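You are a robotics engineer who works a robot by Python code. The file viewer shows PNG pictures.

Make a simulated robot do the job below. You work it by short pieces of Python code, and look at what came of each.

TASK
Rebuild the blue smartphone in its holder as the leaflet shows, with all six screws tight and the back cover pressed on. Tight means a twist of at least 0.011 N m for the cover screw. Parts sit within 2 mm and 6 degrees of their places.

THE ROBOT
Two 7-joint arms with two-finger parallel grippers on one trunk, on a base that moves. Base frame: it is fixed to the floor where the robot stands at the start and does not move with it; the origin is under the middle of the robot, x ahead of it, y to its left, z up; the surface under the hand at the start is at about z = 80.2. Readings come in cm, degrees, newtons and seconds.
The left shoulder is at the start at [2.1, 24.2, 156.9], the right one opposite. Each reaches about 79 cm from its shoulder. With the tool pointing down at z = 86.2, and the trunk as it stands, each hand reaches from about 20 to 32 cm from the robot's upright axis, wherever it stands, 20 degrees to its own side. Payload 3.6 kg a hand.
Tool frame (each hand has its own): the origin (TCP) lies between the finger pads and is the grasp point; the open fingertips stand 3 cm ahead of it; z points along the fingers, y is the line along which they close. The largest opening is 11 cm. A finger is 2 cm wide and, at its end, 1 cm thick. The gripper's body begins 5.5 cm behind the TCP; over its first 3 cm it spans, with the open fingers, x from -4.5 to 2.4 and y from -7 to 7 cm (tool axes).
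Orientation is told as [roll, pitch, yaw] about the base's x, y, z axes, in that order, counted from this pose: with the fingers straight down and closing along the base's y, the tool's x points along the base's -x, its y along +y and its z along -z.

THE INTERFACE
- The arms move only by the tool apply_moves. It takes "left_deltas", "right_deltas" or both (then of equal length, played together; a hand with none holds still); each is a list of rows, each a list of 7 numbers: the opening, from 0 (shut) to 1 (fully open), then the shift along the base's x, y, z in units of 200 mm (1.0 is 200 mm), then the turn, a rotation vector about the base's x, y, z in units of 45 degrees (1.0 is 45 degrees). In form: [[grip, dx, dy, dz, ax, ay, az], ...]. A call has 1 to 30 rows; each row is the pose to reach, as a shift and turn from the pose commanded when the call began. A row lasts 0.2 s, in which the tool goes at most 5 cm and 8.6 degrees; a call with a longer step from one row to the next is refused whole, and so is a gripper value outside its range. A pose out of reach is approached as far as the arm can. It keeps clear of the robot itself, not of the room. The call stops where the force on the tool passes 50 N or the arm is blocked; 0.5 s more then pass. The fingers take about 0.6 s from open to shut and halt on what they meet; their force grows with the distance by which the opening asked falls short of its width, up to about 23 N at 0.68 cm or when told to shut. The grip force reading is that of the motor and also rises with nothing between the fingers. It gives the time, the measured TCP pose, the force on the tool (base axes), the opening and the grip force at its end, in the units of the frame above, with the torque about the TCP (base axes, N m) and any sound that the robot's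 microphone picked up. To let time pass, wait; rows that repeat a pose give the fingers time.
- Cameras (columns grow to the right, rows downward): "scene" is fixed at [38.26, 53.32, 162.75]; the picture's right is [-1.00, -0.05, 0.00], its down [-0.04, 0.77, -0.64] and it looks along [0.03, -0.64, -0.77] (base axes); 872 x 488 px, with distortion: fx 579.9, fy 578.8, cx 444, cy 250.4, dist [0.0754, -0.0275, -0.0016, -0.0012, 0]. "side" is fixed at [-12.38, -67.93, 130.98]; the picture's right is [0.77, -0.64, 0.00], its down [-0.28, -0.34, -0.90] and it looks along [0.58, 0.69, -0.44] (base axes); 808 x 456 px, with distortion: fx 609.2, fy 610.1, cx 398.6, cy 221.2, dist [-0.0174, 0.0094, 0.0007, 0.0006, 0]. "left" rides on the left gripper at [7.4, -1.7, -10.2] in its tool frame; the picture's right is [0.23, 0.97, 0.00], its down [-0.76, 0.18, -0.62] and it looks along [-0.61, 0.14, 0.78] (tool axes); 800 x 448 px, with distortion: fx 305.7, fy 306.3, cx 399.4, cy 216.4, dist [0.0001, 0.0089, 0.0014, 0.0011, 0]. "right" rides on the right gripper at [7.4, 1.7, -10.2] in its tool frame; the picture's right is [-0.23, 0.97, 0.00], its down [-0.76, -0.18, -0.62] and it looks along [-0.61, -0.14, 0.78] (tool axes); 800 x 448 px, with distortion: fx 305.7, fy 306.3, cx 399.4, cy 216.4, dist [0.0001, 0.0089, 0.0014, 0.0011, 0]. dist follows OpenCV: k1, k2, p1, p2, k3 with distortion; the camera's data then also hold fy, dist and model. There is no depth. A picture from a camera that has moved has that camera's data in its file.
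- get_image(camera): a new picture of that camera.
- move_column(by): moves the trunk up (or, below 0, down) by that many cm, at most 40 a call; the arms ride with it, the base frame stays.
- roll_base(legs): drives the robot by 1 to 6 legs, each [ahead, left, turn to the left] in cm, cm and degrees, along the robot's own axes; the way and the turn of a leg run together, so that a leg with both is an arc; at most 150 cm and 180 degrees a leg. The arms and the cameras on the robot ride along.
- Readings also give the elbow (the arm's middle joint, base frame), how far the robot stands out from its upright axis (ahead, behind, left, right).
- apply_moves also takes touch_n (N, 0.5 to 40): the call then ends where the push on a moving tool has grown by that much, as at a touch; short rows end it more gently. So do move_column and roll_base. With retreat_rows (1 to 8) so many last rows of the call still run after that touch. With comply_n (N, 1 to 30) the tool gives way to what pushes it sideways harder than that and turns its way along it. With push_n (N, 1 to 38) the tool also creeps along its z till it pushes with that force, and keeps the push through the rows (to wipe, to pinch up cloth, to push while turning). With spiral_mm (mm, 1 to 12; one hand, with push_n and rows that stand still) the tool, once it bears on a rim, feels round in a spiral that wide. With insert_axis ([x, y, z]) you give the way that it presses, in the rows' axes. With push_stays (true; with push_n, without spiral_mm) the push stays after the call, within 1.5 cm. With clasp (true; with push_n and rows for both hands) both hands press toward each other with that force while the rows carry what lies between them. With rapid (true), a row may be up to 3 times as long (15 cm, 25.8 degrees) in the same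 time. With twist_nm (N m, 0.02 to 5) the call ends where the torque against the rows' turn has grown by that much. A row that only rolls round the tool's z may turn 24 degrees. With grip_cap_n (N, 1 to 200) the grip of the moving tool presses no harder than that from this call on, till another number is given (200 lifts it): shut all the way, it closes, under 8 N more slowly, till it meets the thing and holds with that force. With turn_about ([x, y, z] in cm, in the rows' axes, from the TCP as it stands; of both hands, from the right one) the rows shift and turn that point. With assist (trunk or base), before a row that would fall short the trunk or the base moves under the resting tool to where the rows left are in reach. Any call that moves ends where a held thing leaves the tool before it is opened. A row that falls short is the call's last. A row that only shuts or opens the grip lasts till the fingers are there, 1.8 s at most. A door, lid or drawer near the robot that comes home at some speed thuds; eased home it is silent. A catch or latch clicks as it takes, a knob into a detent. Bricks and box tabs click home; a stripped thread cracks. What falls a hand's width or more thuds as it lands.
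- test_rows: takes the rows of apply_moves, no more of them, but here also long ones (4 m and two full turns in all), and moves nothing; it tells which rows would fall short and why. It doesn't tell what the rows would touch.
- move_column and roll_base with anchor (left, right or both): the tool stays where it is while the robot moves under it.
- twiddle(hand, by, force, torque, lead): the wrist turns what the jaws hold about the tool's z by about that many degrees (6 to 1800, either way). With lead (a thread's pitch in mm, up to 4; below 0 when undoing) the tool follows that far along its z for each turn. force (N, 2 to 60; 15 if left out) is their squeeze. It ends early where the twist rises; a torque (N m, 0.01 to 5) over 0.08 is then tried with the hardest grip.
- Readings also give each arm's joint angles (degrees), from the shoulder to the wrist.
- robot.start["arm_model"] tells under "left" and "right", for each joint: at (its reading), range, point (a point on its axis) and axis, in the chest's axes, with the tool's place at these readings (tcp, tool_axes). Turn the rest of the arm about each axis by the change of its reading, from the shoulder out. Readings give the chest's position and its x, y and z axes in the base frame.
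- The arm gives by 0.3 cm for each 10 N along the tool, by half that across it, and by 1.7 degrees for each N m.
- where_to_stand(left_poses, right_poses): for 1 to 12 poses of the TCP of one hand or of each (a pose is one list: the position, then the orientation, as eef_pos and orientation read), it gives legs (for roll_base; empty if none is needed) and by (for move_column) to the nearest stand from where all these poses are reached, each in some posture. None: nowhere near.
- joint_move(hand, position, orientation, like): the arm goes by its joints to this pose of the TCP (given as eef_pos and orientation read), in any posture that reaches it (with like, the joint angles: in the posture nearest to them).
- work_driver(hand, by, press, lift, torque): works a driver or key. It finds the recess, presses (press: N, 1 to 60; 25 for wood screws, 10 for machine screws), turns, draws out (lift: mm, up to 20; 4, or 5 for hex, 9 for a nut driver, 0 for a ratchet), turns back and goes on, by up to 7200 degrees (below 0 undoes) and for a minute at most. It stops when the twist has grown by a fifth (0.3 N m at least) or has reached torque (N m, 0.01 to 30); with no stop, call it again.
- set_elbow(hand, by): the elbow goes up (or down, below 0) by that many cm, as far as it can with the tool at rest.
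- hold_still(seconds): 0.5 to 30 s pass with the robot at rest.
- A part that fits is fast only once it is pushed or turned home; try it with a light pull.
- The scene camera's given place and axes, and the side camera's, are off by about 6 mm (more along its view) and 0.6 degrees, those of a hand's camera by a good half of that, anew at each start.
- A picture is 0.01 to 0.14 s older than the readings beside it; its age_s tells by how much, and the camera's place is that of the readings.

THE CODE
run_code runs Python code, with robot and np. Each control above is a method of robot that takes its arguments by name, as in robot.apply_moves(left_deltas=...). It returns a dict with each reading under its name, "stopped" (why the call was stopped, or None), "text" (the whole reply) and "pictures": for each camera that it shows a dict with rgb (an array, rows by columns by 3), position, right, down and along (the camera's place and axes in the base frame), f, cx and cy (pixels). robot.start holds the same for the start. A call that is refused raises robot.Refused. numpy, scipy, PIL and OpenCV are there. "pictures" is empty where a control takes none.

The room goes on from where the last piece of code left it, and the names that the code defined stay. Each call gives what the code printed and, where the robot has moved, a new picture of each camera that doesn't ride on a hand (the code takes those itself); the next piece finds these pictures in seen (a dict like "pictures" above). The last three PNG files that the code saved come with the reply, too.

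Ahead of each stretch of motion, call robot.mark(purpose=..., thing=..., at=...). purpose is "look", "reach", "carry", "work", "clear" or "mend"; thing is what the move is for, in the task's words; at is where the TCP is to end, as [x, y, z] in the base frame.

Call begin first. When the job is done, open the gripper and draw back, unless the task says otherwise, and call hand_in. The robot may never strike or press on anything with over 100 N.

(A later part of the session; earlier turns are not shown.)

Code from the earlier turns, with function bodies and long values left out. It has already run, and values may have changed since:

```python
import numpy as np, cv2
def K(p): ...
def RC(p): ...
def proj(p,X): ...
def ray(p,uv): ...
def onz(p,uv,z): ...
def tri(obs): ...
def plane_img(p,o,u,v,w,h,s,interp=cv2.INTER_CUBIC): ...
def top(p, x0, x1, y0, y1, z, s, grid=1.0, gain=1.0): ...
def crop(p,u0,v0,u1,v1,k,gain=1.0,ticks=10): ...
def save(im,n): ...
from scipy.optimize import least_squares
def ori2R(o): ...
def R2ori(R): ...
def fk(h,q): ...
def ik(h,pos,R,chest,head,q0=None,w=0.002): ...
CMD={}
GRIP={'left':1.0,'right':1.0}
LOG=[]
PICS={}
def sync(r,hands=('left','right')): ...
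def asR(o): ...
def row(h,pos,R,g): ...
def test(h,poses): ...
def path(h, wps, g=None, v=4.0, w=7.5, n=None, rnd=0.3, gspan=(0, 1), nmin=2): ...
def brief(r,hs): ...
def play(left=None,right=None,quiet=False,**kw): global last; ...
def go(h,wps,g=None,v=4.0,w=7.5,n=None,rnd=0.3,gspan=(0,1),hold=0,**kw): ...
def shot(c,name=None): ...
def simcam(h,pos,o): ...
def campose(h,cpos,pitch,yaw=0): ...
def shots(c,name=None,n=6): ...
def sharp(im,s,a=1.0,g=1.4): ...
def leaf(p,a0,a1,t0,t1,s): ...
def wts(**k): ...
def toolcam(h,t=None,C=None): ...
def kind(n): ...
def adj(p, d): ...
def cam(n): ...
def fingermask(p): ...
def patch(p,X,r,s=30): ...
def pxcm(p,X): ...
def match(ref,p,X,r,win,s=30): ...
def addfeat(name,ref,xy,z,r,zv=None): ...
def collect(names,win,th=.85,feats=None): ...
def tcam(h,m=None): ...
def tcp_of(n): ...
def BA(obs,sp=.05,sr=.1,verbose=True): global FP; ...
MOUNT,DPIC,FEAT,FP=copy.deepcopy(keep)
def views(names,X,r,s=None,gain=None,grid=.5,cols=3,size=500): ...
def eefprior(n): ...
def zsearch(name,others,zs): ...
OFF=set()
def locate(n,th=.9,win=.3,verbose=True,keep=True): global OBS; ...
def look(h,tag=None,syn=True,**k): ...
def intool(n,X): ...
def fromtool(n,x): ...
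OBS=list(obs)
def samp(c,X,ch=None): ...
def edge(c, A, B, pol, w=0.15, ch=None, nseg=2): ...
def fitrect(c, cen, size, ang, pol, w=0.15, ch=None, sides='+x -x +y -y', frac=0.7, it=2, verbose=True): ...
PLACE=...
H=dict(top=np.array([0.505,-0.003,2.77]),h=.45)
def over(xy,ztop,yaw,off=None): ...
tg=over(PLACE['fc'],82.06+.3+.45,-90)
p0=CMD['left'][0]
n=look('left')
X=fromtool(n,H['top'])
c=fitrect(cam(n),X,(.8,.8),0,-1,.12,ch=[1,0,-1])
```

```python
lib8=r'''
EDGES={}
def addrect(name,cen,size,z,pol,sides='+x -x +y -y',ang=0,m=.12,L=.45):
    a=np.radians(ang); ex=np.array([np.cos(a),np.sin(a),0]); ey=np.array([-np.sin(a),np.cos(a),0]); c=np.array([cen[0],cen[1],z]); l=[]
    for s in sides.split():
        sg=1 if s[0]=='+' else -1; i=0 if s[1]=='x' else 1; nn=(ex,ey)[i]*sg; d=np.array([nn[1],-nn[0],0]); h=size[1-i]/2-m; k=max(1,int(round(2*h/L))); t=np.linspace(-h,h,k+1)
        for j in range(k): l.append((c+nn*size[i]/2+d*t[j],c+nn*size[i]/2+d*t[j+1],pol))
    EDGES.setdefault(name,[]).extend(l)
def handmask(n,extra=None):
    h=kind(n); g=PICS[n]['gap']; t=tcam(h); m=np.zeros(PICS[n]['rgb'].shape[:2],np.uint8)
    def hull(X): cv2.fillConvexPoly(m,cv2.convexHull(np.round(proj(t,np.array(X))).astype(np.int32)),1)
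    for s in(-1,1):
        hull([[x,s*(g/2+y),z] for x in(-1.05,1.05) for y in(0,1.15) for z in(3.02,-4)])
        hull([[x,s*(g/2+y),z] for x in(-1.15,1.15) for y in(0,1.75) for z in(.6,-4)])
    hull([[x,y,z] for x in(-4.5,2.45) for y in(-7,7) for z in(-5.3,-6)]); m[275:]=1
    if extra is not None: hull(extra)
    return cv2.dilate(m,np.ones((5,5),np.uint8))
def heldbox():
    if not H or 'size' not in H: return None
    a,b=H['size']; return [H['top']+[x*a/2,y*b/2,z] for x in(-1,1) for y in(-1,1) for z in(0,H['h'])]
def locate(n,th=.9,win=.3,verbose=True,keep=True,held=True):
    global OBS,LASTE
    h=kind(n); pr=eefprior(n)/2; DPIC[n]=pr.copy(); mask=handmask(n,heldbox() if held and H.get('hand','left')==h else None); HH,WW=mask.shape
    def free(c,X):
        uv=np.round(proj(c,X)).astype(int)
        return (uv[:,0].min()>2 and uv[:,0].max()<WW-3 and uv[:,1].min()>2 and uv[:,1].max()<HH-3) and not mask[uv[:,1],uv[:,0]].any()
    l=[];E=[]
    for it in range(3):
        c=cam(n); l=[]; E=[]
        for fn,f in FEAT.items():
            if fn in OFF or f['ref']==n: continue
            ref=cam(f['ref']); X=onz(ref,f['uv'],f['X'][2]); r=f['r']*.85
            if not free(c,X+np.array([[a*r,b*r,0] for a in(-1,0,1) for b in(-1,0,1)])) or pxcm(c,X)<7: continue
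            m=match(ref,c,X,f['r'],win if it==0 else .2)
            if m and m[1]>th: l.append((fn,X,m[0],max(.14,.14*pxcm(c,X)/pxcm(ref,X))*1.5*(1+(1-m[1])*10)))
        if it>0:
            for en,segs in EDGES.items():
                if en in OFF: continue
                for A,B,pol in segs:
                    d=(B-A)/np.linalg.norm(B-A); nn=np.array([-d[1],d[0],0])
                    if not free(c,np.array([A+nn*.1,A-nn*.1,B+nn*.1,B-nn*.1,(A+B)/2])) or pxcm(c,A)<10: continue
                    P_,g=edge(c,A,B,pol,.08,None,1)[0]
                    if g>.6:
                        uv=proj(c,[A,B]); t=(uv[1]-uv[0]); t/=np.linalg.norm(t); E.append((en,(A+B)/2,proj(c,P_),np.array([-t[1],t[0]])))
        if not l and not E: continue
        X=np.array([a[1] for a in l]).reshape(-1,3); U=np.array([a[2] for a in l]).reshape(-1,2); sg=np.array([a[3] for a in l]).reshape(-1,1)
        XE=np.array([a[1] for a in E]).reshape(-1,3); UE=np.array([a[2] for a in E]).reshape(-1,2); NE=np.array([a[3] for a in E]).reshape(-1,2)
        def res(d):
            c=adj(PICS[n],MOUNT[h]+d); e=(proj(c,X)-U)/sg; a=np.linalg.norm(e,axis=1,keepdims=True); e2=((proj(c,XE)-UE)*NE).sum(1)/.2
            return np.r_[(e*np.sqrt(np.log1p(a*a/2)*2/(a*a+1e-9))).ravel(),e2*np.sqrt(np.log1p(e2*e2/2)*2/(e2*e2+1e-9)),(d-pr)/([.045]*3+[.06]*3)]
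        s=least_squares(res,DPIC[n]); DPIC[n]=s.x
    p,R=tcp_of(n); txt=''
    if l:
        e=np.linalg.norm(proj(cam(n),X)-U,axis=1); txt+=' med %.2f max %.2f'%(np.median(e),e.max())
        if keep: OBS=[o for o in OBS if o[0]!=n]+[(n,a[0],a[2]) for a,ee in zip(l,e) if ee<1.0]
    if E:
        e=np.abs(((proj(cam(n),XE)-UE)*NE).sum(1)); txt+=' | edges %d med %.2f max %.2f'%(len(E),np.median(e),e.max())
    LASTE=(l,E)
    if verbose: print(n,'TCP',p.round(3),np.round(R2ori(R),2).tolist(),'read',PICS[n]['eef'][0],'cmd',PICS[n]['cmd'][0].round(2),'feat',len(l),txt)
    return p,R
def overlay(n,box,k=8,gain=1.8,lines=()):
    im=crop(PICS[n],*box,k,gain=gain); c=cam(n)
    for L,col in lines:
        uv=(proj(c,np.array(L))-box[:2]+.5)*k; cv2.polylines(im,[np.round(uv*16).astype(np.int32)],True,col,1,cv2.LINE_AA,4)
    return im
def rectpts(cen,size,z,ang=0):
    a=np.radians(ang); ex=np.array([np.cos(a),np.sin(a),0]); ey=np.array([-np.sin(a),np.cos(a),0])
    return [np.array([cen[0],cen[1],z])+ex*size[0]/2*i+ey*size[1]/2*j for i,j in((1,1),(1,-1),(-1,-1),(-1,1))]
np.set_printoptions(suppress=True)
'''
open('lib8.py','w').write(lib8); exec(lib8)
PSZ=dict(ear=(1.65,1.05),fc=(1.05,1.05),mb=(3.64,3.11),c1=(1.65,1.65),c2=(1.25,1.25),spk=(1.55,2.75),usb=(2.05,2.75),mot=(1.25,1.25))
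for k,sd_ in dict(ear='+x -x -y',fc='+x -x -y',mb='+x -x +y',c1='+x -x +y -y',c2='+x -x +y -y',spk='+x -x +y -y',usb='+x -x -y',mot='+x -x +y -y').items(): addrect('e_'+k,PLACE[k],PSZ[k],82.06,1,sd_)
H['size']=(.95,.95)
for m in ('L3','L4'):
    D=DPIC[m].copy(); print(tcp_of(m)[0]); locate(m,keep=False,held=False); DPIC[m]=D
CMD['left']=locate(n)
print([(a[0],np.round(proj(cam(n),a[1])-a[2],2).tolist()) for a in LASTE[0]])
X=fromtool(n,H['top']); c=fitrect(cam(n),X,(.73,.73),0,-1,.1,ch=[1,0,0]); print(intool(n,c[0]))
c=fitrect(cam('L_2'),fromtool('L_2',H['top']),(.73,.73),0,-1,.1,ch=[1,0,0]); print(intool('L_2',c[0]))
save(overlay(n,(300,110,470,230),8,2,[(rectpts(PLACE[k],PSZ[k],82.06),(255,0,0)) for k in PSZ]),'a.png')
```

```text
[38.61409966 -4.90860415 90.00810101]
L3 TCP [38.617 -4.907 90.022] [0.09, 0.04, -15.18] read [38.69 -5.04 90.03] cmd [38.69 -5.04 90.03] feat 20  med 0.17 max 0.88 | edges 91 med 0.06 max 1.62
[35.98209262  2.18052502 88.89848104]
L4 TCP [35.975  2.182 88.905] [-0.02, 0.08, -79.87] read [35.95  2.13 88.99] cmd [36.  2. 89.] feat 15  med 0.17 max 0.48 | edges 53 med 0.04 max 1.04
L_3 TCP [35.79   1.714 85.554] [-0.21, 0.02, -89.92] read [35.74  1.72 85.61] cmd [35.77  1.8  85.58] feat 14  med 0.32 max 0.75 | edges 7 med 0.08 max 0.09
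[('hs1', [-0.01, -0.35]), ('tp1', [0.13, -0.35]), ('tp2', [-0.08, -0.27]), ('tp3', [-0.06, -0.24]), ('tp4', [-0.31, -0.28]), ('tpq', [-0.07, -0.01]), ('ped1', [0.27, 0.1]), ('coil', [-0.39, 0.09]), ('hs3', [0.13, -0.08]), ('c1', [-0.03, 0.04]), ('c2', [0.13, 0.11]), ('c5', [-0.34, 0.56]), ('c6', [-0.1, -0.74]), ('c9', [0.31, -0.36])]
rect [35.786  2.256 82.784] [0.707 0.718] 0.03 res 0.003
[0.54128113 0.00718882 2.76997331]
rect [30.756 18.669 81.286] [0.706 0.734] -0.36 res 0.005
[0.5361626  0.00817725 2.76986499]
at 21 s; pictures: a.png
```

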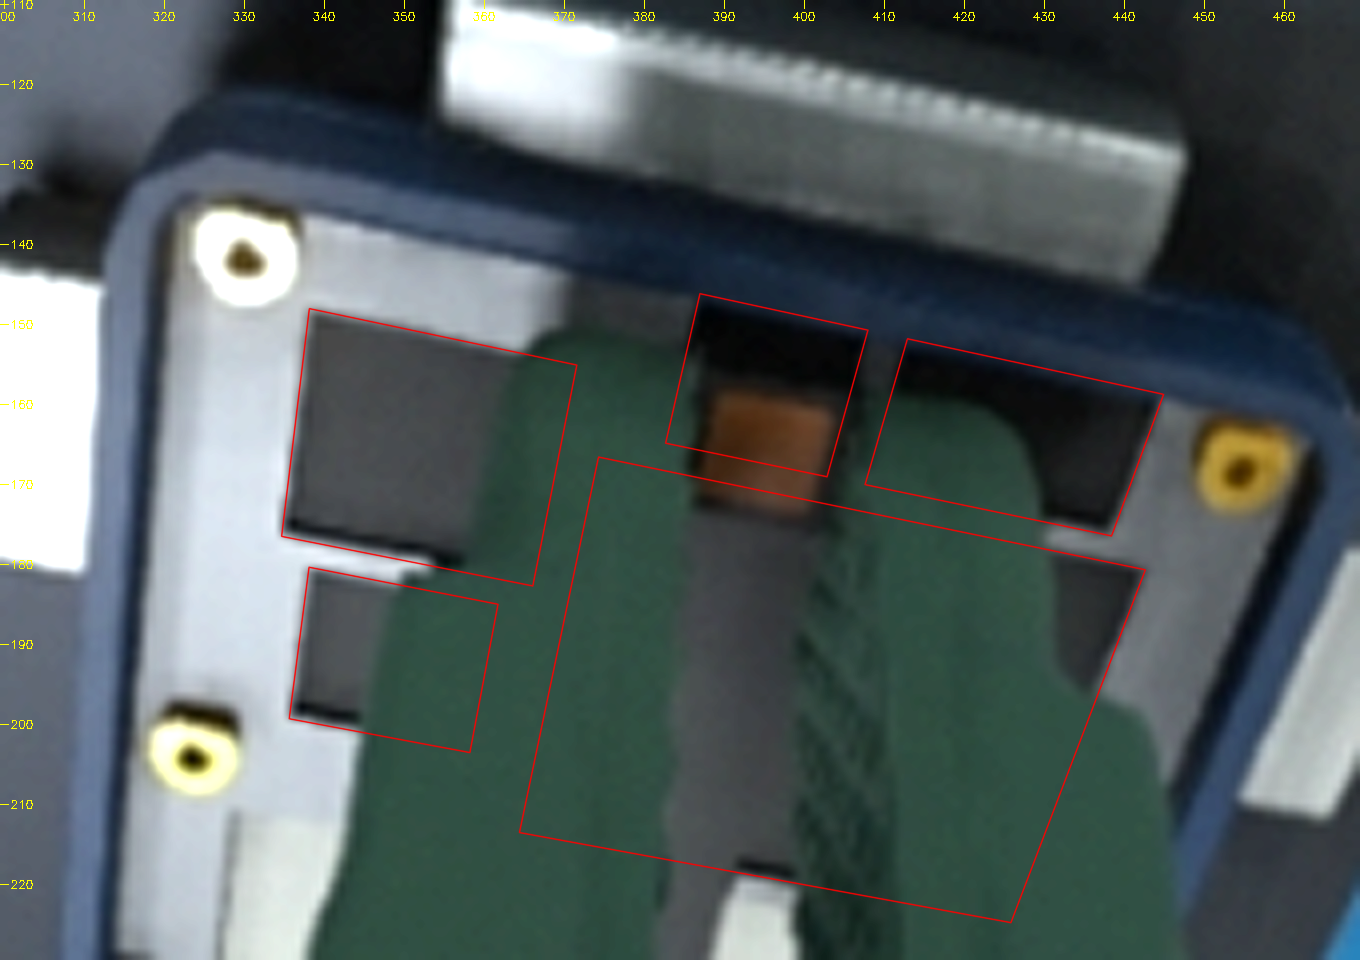

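```python
H['top']=np.array([0.54,0.005,2.77])
def lower(h,xy,z1,z2,off=None,R=None,step=.06,touch=2.0,**kw):
    # shift the held point to xy while going to TCP height z1, then straight down toward z2 till a touch
    p,R0_=CMD[h]; R=R0_ if R is None else asR(R); o=R@(H['top'] if off is None else off); q=np.array([xy[0]-o[0],xy[1]-o[1],z1])
    pl=path(h,[(q,R)],v=1.0); k=max(1,int(np.ceil((z1-z2)/step)))
    pl+=[(q+[0,0,(z2-z1)*(i+1)/k],R,GRIP[h]) for i in range(k)]
    return play(**{h:pl},touch_n=touch,**kw)
r=lower('left',PLACE['fc'],85.42,85.0)
n=look('left')
print(fromtool(n,H['top']))
save(overlay(n,(300,110,470,230),8,2,[(rectpts(PLACE[k],PSZ[k],82.06),(255,0,0)) for k in ('c1','ear')]),'a.png')
c=fitrect(cam(n),fromtool(n,H['top']),(.73,.73),0,-1,.1,ch=[1,0,0]); print(intool(n,c[0]))
```

```text
left t 23.1 pos [35.8, 1.71, 85.18] ori [-0.1, -0.1, -89.9] F [-0.9, 0.1, -0.7] gap 0.92 gF 12.2 q [7, 23, -49, 110, 58, -117, 14]
  >> left joints allow a turn about the tool's z of: [210.0, -110.0]
  >> stopped in row 8 (left hand): the force on the tool changed by as much as was asked; the commanded pose now lies on the row's line, as far along as the tool got
L_4 TCP [35.789  1.802 85.251] [-0.14, -0.0, -89.91] read [35.8   1.71 85.18] cmd [35.8   1.71 85.18] feat 14  med 0.33 max 0.75 | edges 7 med 0.13 max 0.30
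[35.78637997  2.34143145 82.48061449]
rect [35.791  2.346 82.481] [0.707 0.728] 1.59 res 0.008
[0.54414631 0.00956408 2.76998851]
at 23 s; pictures: scene, side, a.png
```

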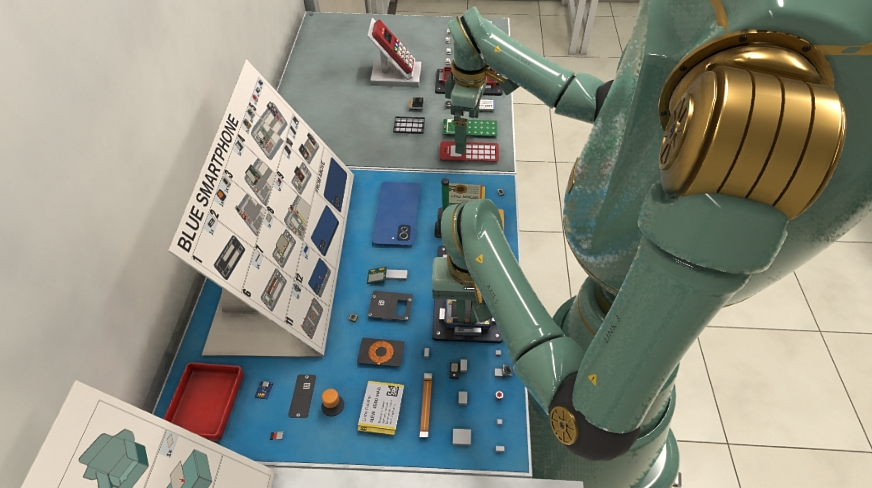

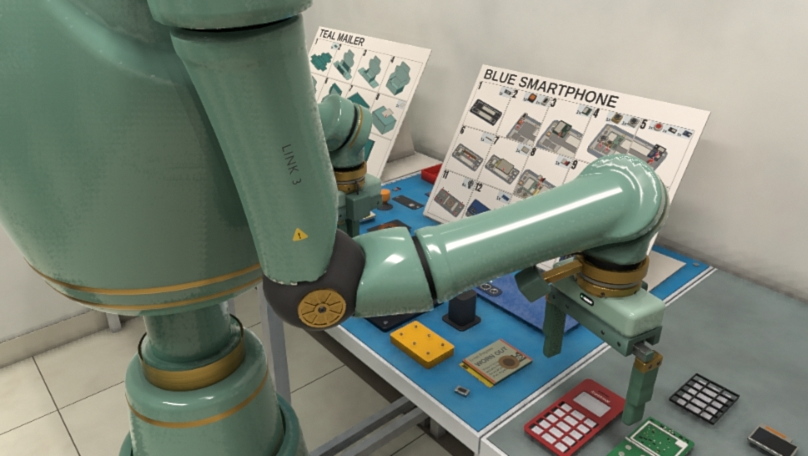

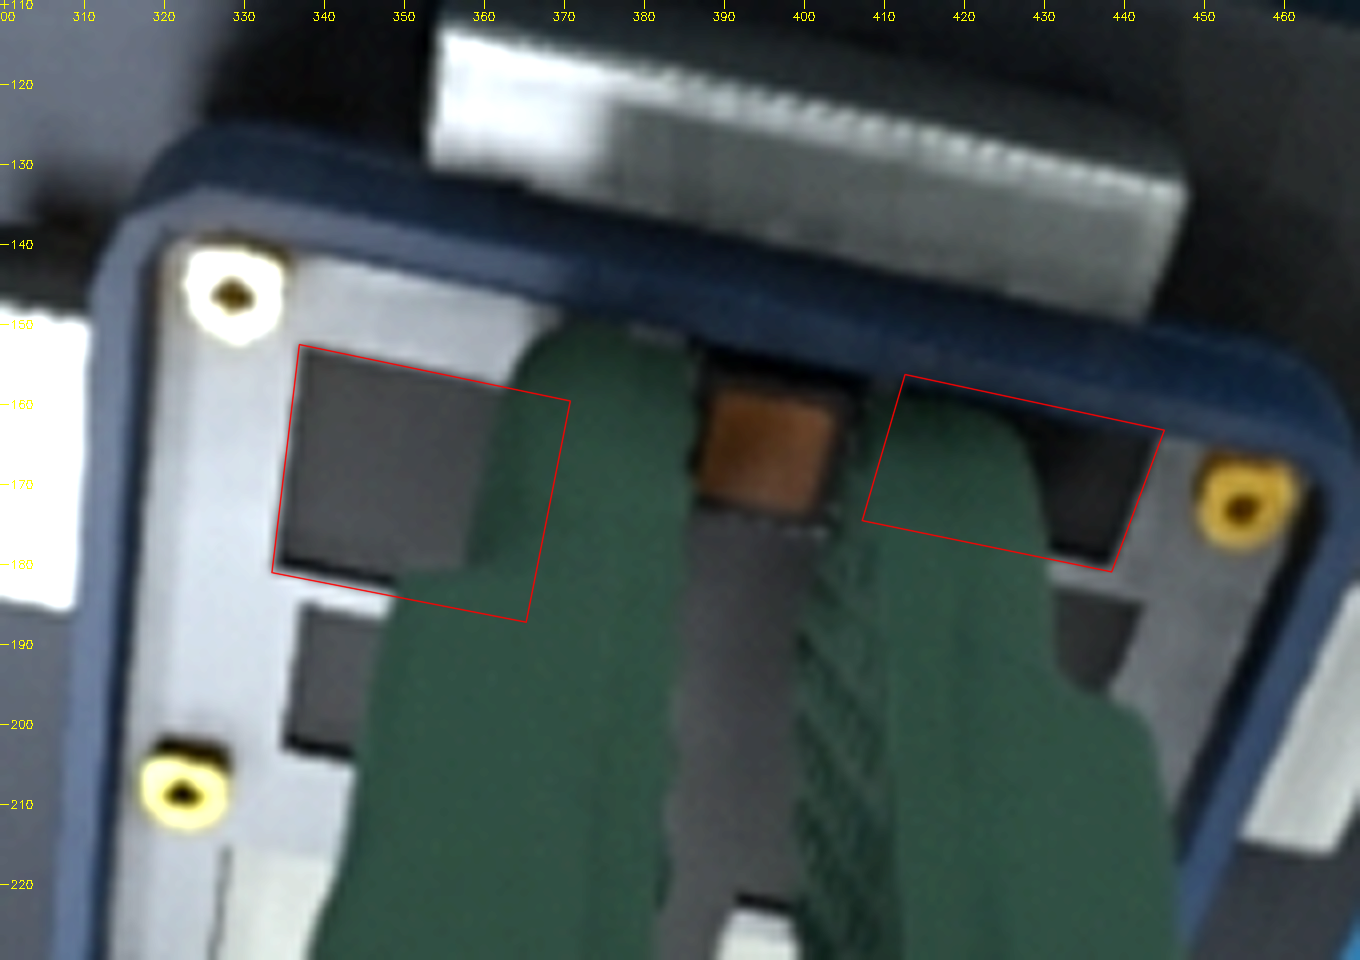

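```python
H['top']=np.array([0.543,0.008,2.77]); H['h']=.42
r=lower('left',PLACE['fc'],85.27,85.0,step=.045,touch=3)
n=look('left')
print(fromtool(n,H['top']))
save(overlay(n,(300,110,470,230),8,2,[(rectpts(PLACE[k],PSZ[k],82.06),(255,0,0)) for k in ('c1','ear')]),'a.png')
c=fitrect(cam(n),fromtool(n,H['top']),(.73,.73),0,-1,.1,ch=[1,0,0]); print(intool(n,c[0]))
```

```text
left t 24.6 pos [35.6, 1.68, 85.22] ori [-0.2, -0.1, -89.9] F [-0.6, 0.7, 0.7] gap 0.92 gF 12.2 q [7, 23, -49, 110, 58, -118, 14]
  >> left joints allow a turn about the tool's z of: [210.0, -110.0]
  >> stopped in row 5 (left hand): the force on the tool changed by as much as was asked; the commanded pose now lies on the row's line, as far along as the tool got
L_5 TCP [35.612  1.763 85.255] [-0.18, -0.0, -89.93] read [35.6   1.68 85.22] cmd [35.6   1.68 85.22] feat 14  med 0.26 max 0.60 | edges 5 med 0.11 max 0.24
[35.6106102   2.30551529 82.4847613 ]
rect [35.612  2.302 82.485] [0.709 0.716] 0.08 res 0.002
[0.53974102 0.00915716 2.76999658]
at 25 s; pictures: scene, side, a.png
```

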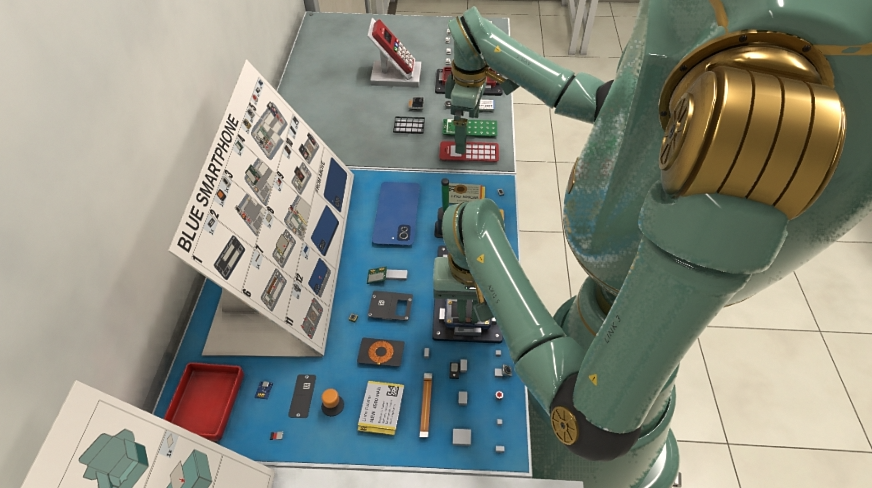

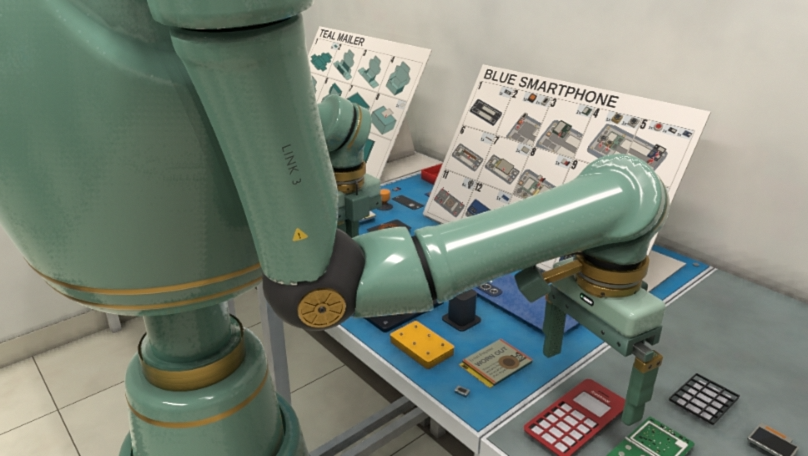

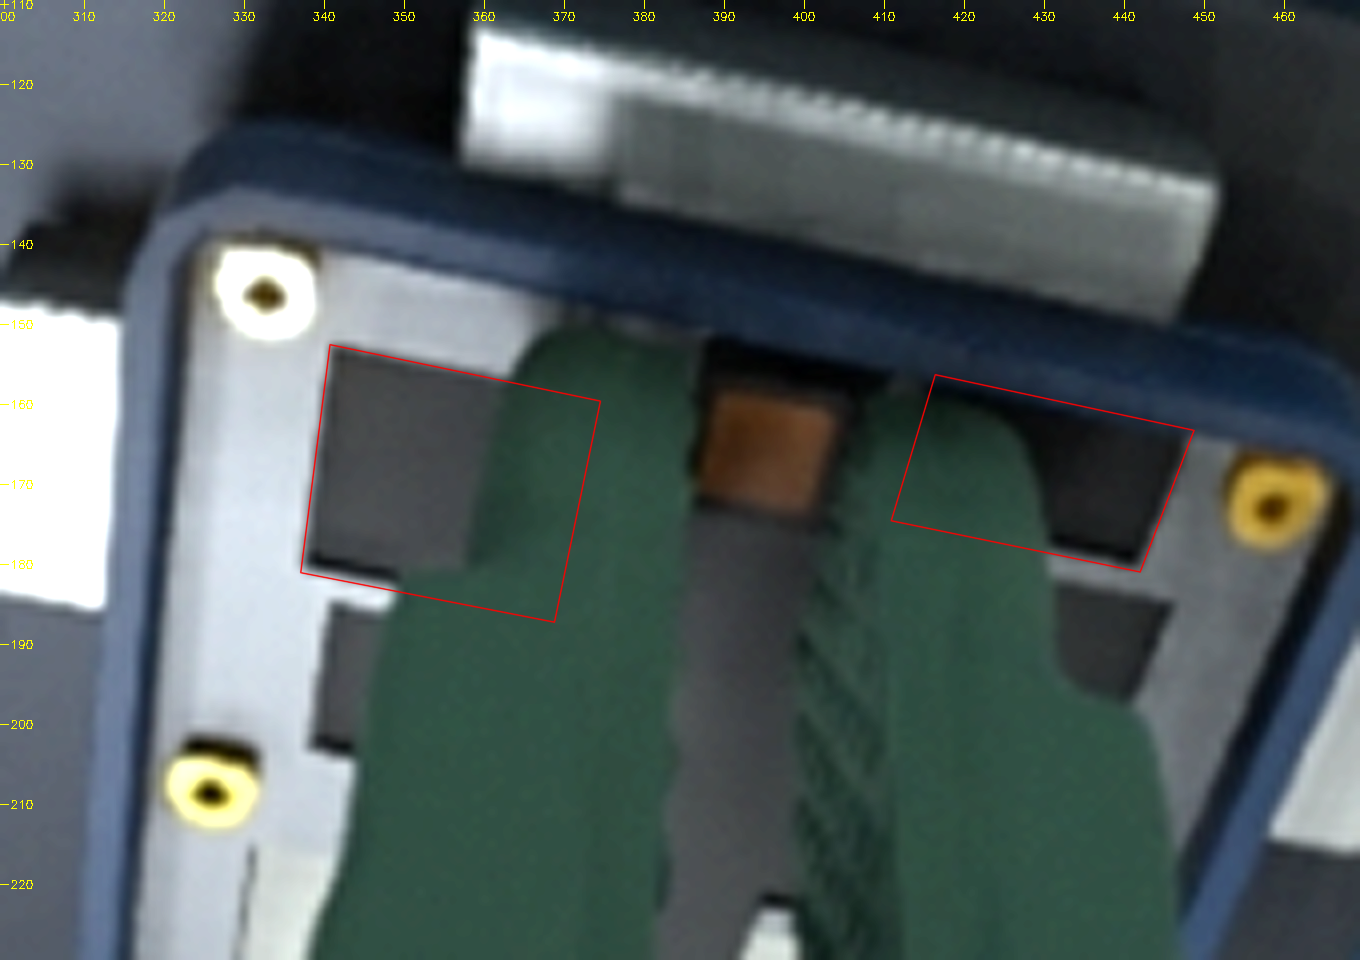

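```python
def nudge(h,xy,z,off=None,R=None,n=2,hold=1,**kw):
    p,R0_=CMD[h]; R=R0_ if R is None else asR(R); o=R@(H['top'] if off is None else off); q=np.array([xy[0]-o[0],xy[1]-o[1],z])
    print('delta',(q-p).round(3))
    return go(h,[(q,R)],n=n,hold=hold,**kw)
print(LOG[-1][0]); print(LOG[-1][2])
nudge('left',PLACE['fc'],85.26)
n=look('left'); print(fromtool(n,H['top']))
```

```text
{'left_deltas': [[0.0, np.float64(-0.0006593839704105875), np.float64(-0.0009859011339086842), np.float64(0.00048399949281900944), np.float64(0.0), np.float64(0.0), np.float64(0.0)], [0.0, np.float64(-0.0013187679408208197), np.float64(-0.0019718022678173576), np.float64(0.0009679989856380189), np.float64(0.0), np.float64(0.0), np.float64(0.0)], [0.0, np.float64(-0.0013187679408208197), np.float64(-0.0019718022678173576), np.float64(-0.0012820010143620663), np.float64(0.0), np.float64(0.0), np.float64(0.0)], [0.0, np.float64(-0.0013187679408208197), np.float64(-0.0019718022678173576), np.float64(-0.0035320010143621515), np.float64(0.0), np.float64(0.0), np.float64(0.0)], [0.0, np.float64(-0.0013187679408208197), np.float64(-0.0019718022678173576), np.float64(-0.005782001014362237), np.float64(0.0), np.float64(0.0), np.float64(0.0)], [0.0, np.float64(-0.0013187679408208197), np.float64(-0.0019718022678173576), np.float64(-0.008032001014361611), np.float64(0.0), np.float64(0.0), np.float64(0.0)], [0.0, np.float64(-0.0013187679408208197), np.float64(-0.0019718022678173576), np.float64(-0.010282001014361697), np.float64(0.0), np.float64(0.0), np.float64(0.0)], [0.0, np.float64(-0.0013187679408208197), np.float64(-0.0019718022678173576), np.float64(-0.012532001014361782), np.float64(0.0), np.float64(0.0), np.float64(0.0)]]}
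time_s: 24.6
left_eef_pos: [35.6, 1.68, 85.22]
left_orientation: [-0.2, -0.1, -89.9]
left_force: [-0.6, 0.7, 0.7]
left_ft_torque: [0.0, -0.03, 0.0]
left_finger_gap: 0.92
left_grip_force: 12.2
left_joint angles: [7.1, 22.8, -49.4, 110.5, 57.8, -117.5, 14.4]
left_elbow: [22.54, 27.54, 104.33]
right_eef_pos: [36.81, -41.67, 88.27]
right_orientation: [0.1, 0.1, -12.1]
right_force: [0.5, 0.5, -0.5]
right_ft_torque: [0.02, -0.01, 0.02]
right_finger_gap: 11.01
right_grip_force: 0.0
right_joint angles: [7.1, -4.2, 15.4, 101.5, 126.2, 132.2, 115.0]
right_elbow: [11.49, -27.93, 102.93]
left joints allow a turn about the tool's z of: [210.0, -110.0]
trunk travel left (down, up): [-45.2, 31.2]
robot x, y, heading: [7.84, -4.17, -12.1]
stands out: [42.1, 31.4, 41.4, 37.5]
chest position: [9.2, -4.64, 133.68]
chest axes: [[0.9766, -0.21, -0.0463], [0.2103, 0.9776, 0.0], [0.0453, -0.0098, 0.9989]]
stopped in row 5 (left hand): the force on the tool changed by as much as was asked; the commanded pose now lies on the row's line, as far along as the tool got
delta [ 0.152 -0.001  0.005]
  left t 25.3 pos [35.83, 1.77, 85.26] ori [-0.2, -0.1, -89.9] F [0.2, -0.2, 0.2] gap 0.92 gF 11.7 q [7, 23, -49, 110, 58, -118, 14]
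  >> left joints allow a turn about the tool's z of: [210.0, -110.0]
L_6 TCP [35.742  1.764 85.305] [-0.2, -0.04, -89.92] read [35.83  1.77 85.26] cmd [35.76  1.76 85.26] feat 14  med 0.26 max 0.66 | edges 6 med 0.11 max 0.22
[35.73989381  2.30510718 82.53488359]
at 25 s; pictures: scene, side
```

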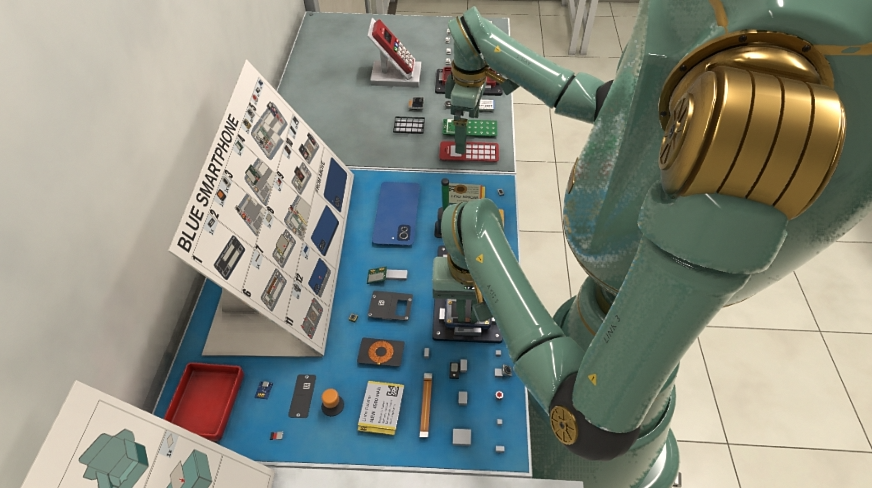

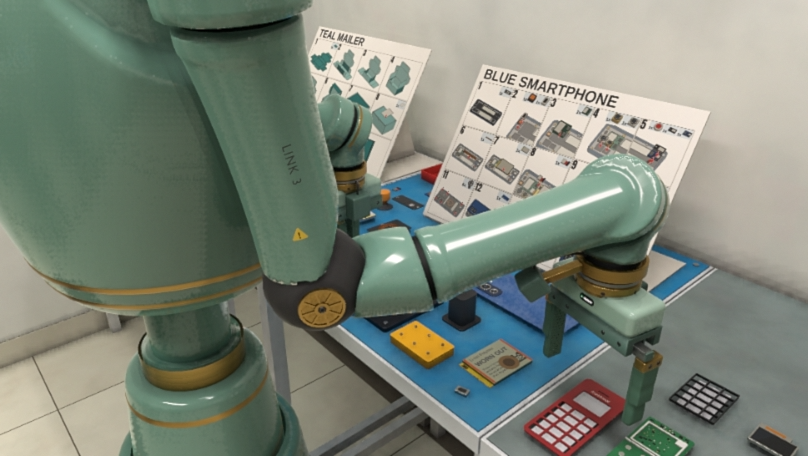

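```python
nudge('left',PLACE['fc'],85.07,n=3,hold=2)
n=look('left',syn=False); print(fromtool(n,H['top']))
c=fitrect(cam(n),fromtool(n,H['top']),(.73,.73),0,-1,.1,ch=[1,0,0]); print(intool(n,c[0]))
save(overlay(n,(300,110,470,230),8,2,[(rectpts(PLACE[k],PSZ[k],82.06),(255,0,0)) for k in ('c1','ear')]),'a.png')
```

```text
delta [ 0.023 -0.    -0.235]
  left t 26.4 pos [35.7, 1.78, 85.13] ori [-0.1, 0.0, -89.9] F [0.9, 0.7, 0.8] gap 0.92 gF 12.3 q [7, 23, -49, 110, 58, -117, 14]
  >> left_mean force: [0.14, -0.39, 0.66]
  >> right_mean force: [-0.03, -0.24, -0.01]
  >> left joints allow a turn about the tool's z of: [210.0, -110.0]
L_7 TCP [35.801  1.767 85.089] [-0.14, 0.03, -89.93] read [35.7   1.78 85.13] cmd [35.77  1.76 85.07] feat 14  med 0.43 max 0.78 | edges 7 med 0.10 max 0.29
[35.80143844  2.3110292  82.31915159]
rect [35.803  2.311 82.319] [0.707 0.706] 0.47 res 0.003
[0.54302926 0.00956804 2.76999628]
at 26 s; pictures: scene, side, a.png
```

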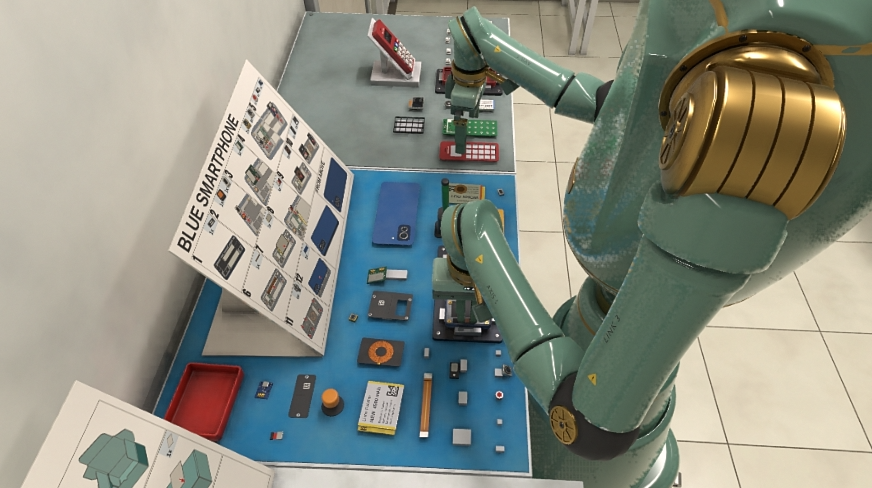

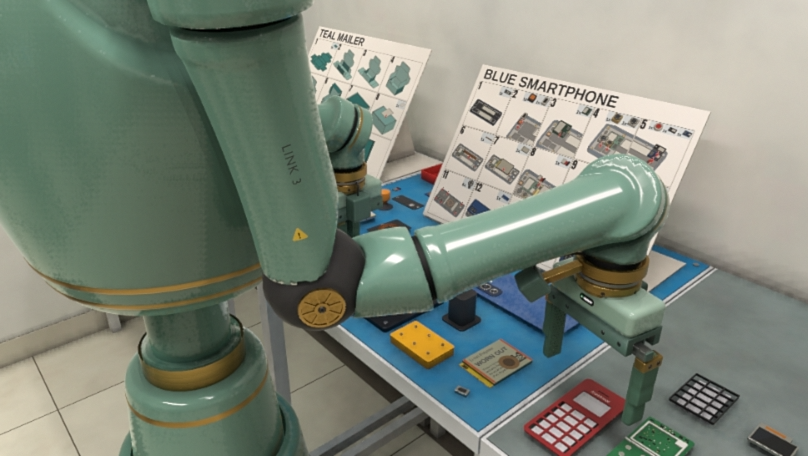

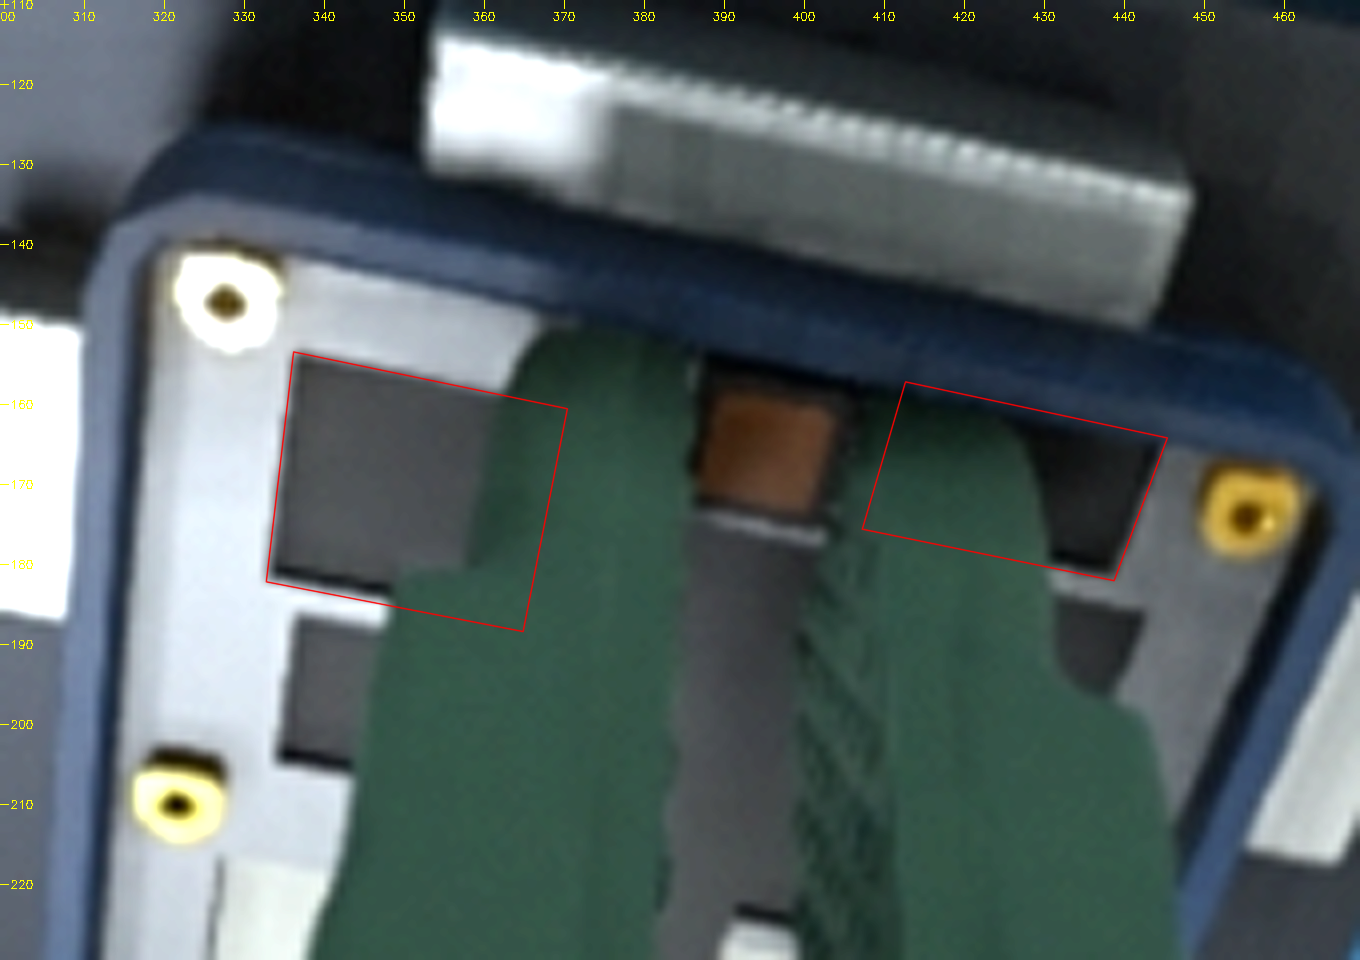

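```python
p,R=CMD['left']
robot.mark(purpose='work',thing='front camera',at=list(p+[0,0,-.15]))
go('left',[(p+[-.02,0,-.16],R)],n=2,hold=2)
n=look('left',syn=False); print(fromtool(n,H['top']))
c=fitrect(cam(n),fromtool(n,H['top']),(.73,.73),0,-1,.1,ch=[1,0,0]); print(intool(n,c[0]))
```

```text
left t 27.3 pos [35.7, 1.78, 85.12] ori [-0.1, 0.0, -89.9] F [-1.4, 0.8, 6.8] gap 0.92 gF 11.3 q [7, 23, -49, 110, 58, -117, 14]
  >> left_mean force: [-0.75, 0.73, 6.28]
  >> right_mean force: [0.1, -0.02, -0.44]
  >> left joints allow a turn about the tool's z of: [210.0, -110.0]
L_8 TCP [35.801  1.766 85.085] [-0.11, 0.03, -89.93] read [35.7   1.78 85.12] cmd [35.75  1.76 84.91] feat 14  med 0.39 max 0.72 | edges 7 med 0.07 max 0.28
[35.80285775  2.31017022 82.31541817]
rect [35.806  2.309 82.315] [0.706 0.707] 0.1 res 0.001
[0.54179108 0.01072016 2.76999411]
at 27 s; pictures: scene, side
```

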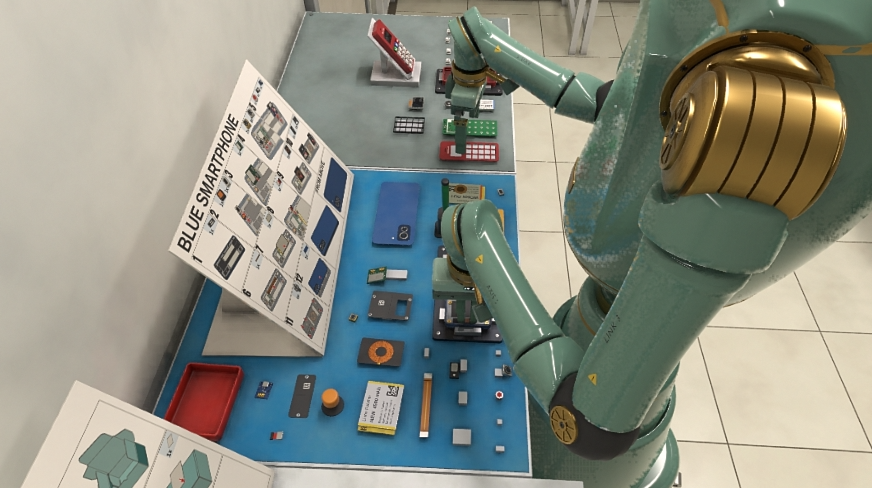

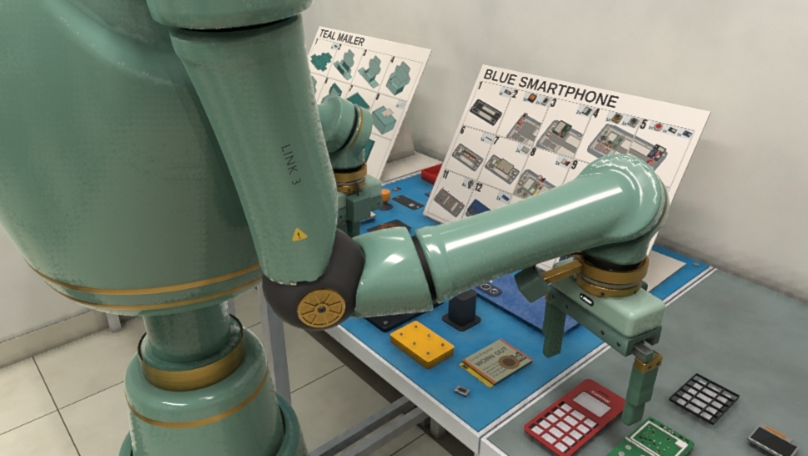

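```python
p,R=CMD['left']
robot.mark(purpose='clear',thing='front camera',at=list(p+[0,0,3]))
q=p+[0,0,.16]
pl=[(q,R,0.0),(q,R,.125),(q,R,.125),(q+[0,0,.1],R,.125),(q+[0,0,.8],R,.125),(q+[0,0,2],R,.2),(q+[0,0,2.6],R,.25)]
play(left=pl); H={}
n=look('left')
save(np.hstack([top(cam(n),33,39.5,-1,4,82.31,130,gain=1.8)]),'a.png')
c=fitrect(cam(n),(35.8,2.31,82.315),(.71,.71),0,-1,.1,ch=[1,0,0])
```

```text
left t 29.4 pos [35.87, 1.73, 87.49] ori [-0.1, -0.1, -89.9] F [-0.7, 0.4, 0.0] gap 2.74 gF 0.1 q [8, 23, -48, 114, 62, -124, 18]
  >> left joints allow a turn about the tool's z of: [210.0, -110.0]
L_9 TCP [35.847  1.772 87.548] [-0.09, -0.05, -89.89] read [35.87  1.73 87.49] cmd [35.75  1.76 87.67] feat 15  med 0.30 max 0.98 | edges 26 med 0.05 max 1.10
rect [35.785  2.33  82.315] [0.707 0.744] 0.05 res 0.004
at 29 s; pictures: scene, side, a.png
```

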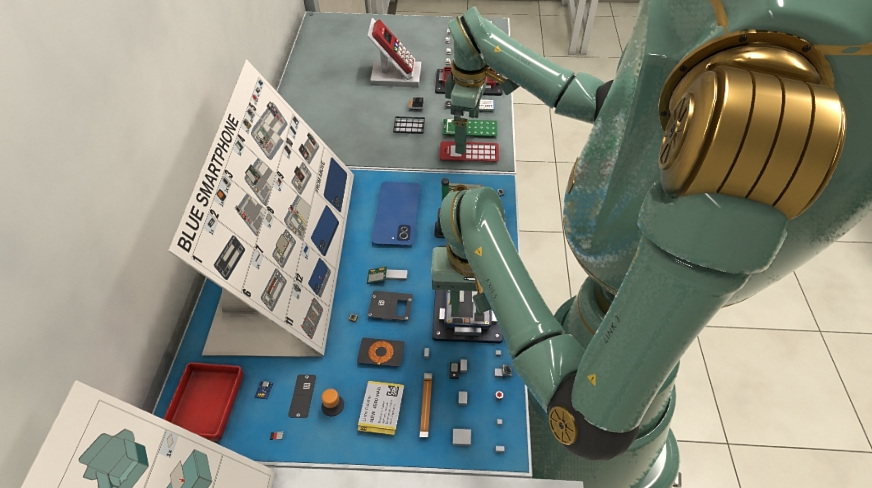

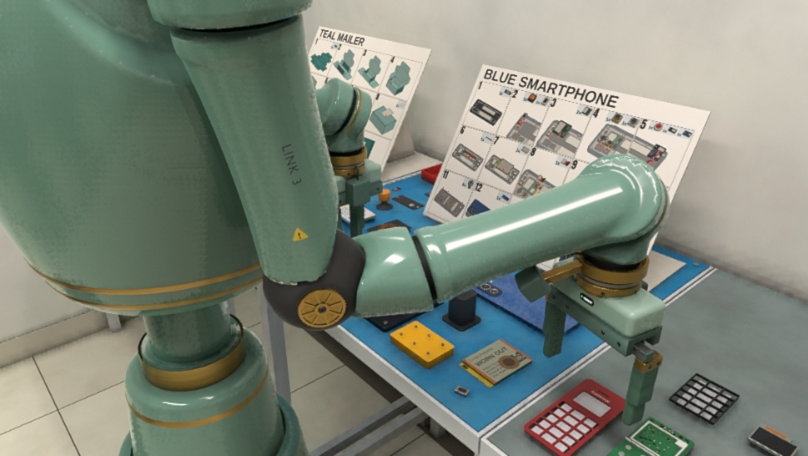

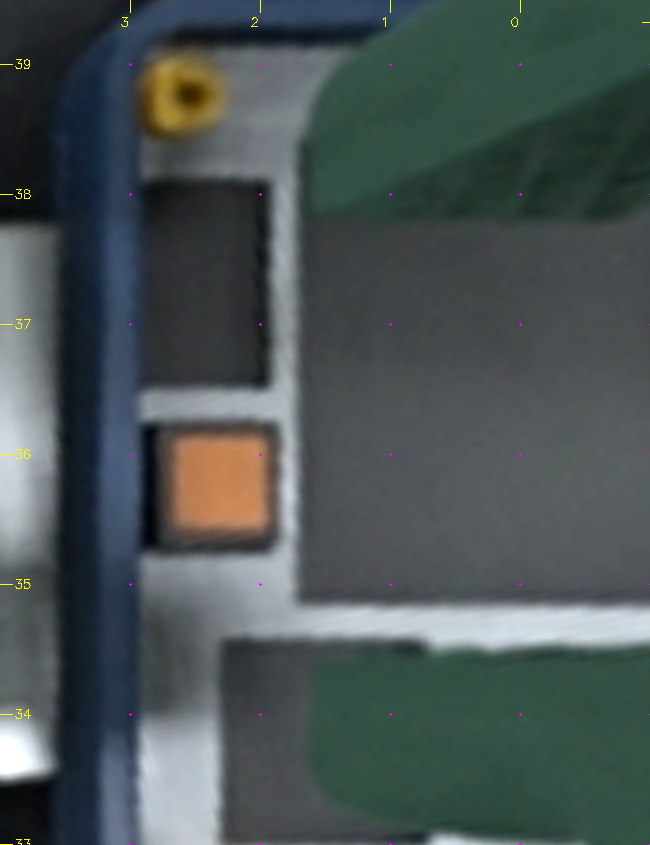

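```python
OFF|={'e_fc','pk4','q1'}
t=tcam('left'); t['rgb']=PICS['L_2']['rgb']
im=plane_img(t,[0.97,-2.5,3.6],[0,1,0],[0,0,-1],5,4.5,160); im=np.clip(im*2.,0,255).astype(np.uint8).copy()
for y in np.arange(-2.5,2.5,.5):
    for z in np.arange(-.5,3.6,.5): cv2.circle(im,(int((y+2.5)*160),int((3.6-z)*160)),2,(255,0,255),-1)
save(im,'a.png')
X,e=tri([(cam('0scene'),(500.2,191.2)),(cam('0side'),(461.6,389.8))]); print(X,e)
save(views(['0scene','0side'],X,1.5),'b.png')
print(test('left',[((45,12,91),-60),((50,19,91),-40)]))
print(test('right',[((33,-35,89),0),((30,-29.5,87),17),((30,-29.5,83.4),17)]))
```

```text
[ 29.60595766 -29.80436446  80.51159154] [array([0.09, 0.07]), array([ 0.18, -0.08])]
every row is in reach
every row is in reach
at 29 s; pictures: scene, side, a.png, b.png
```

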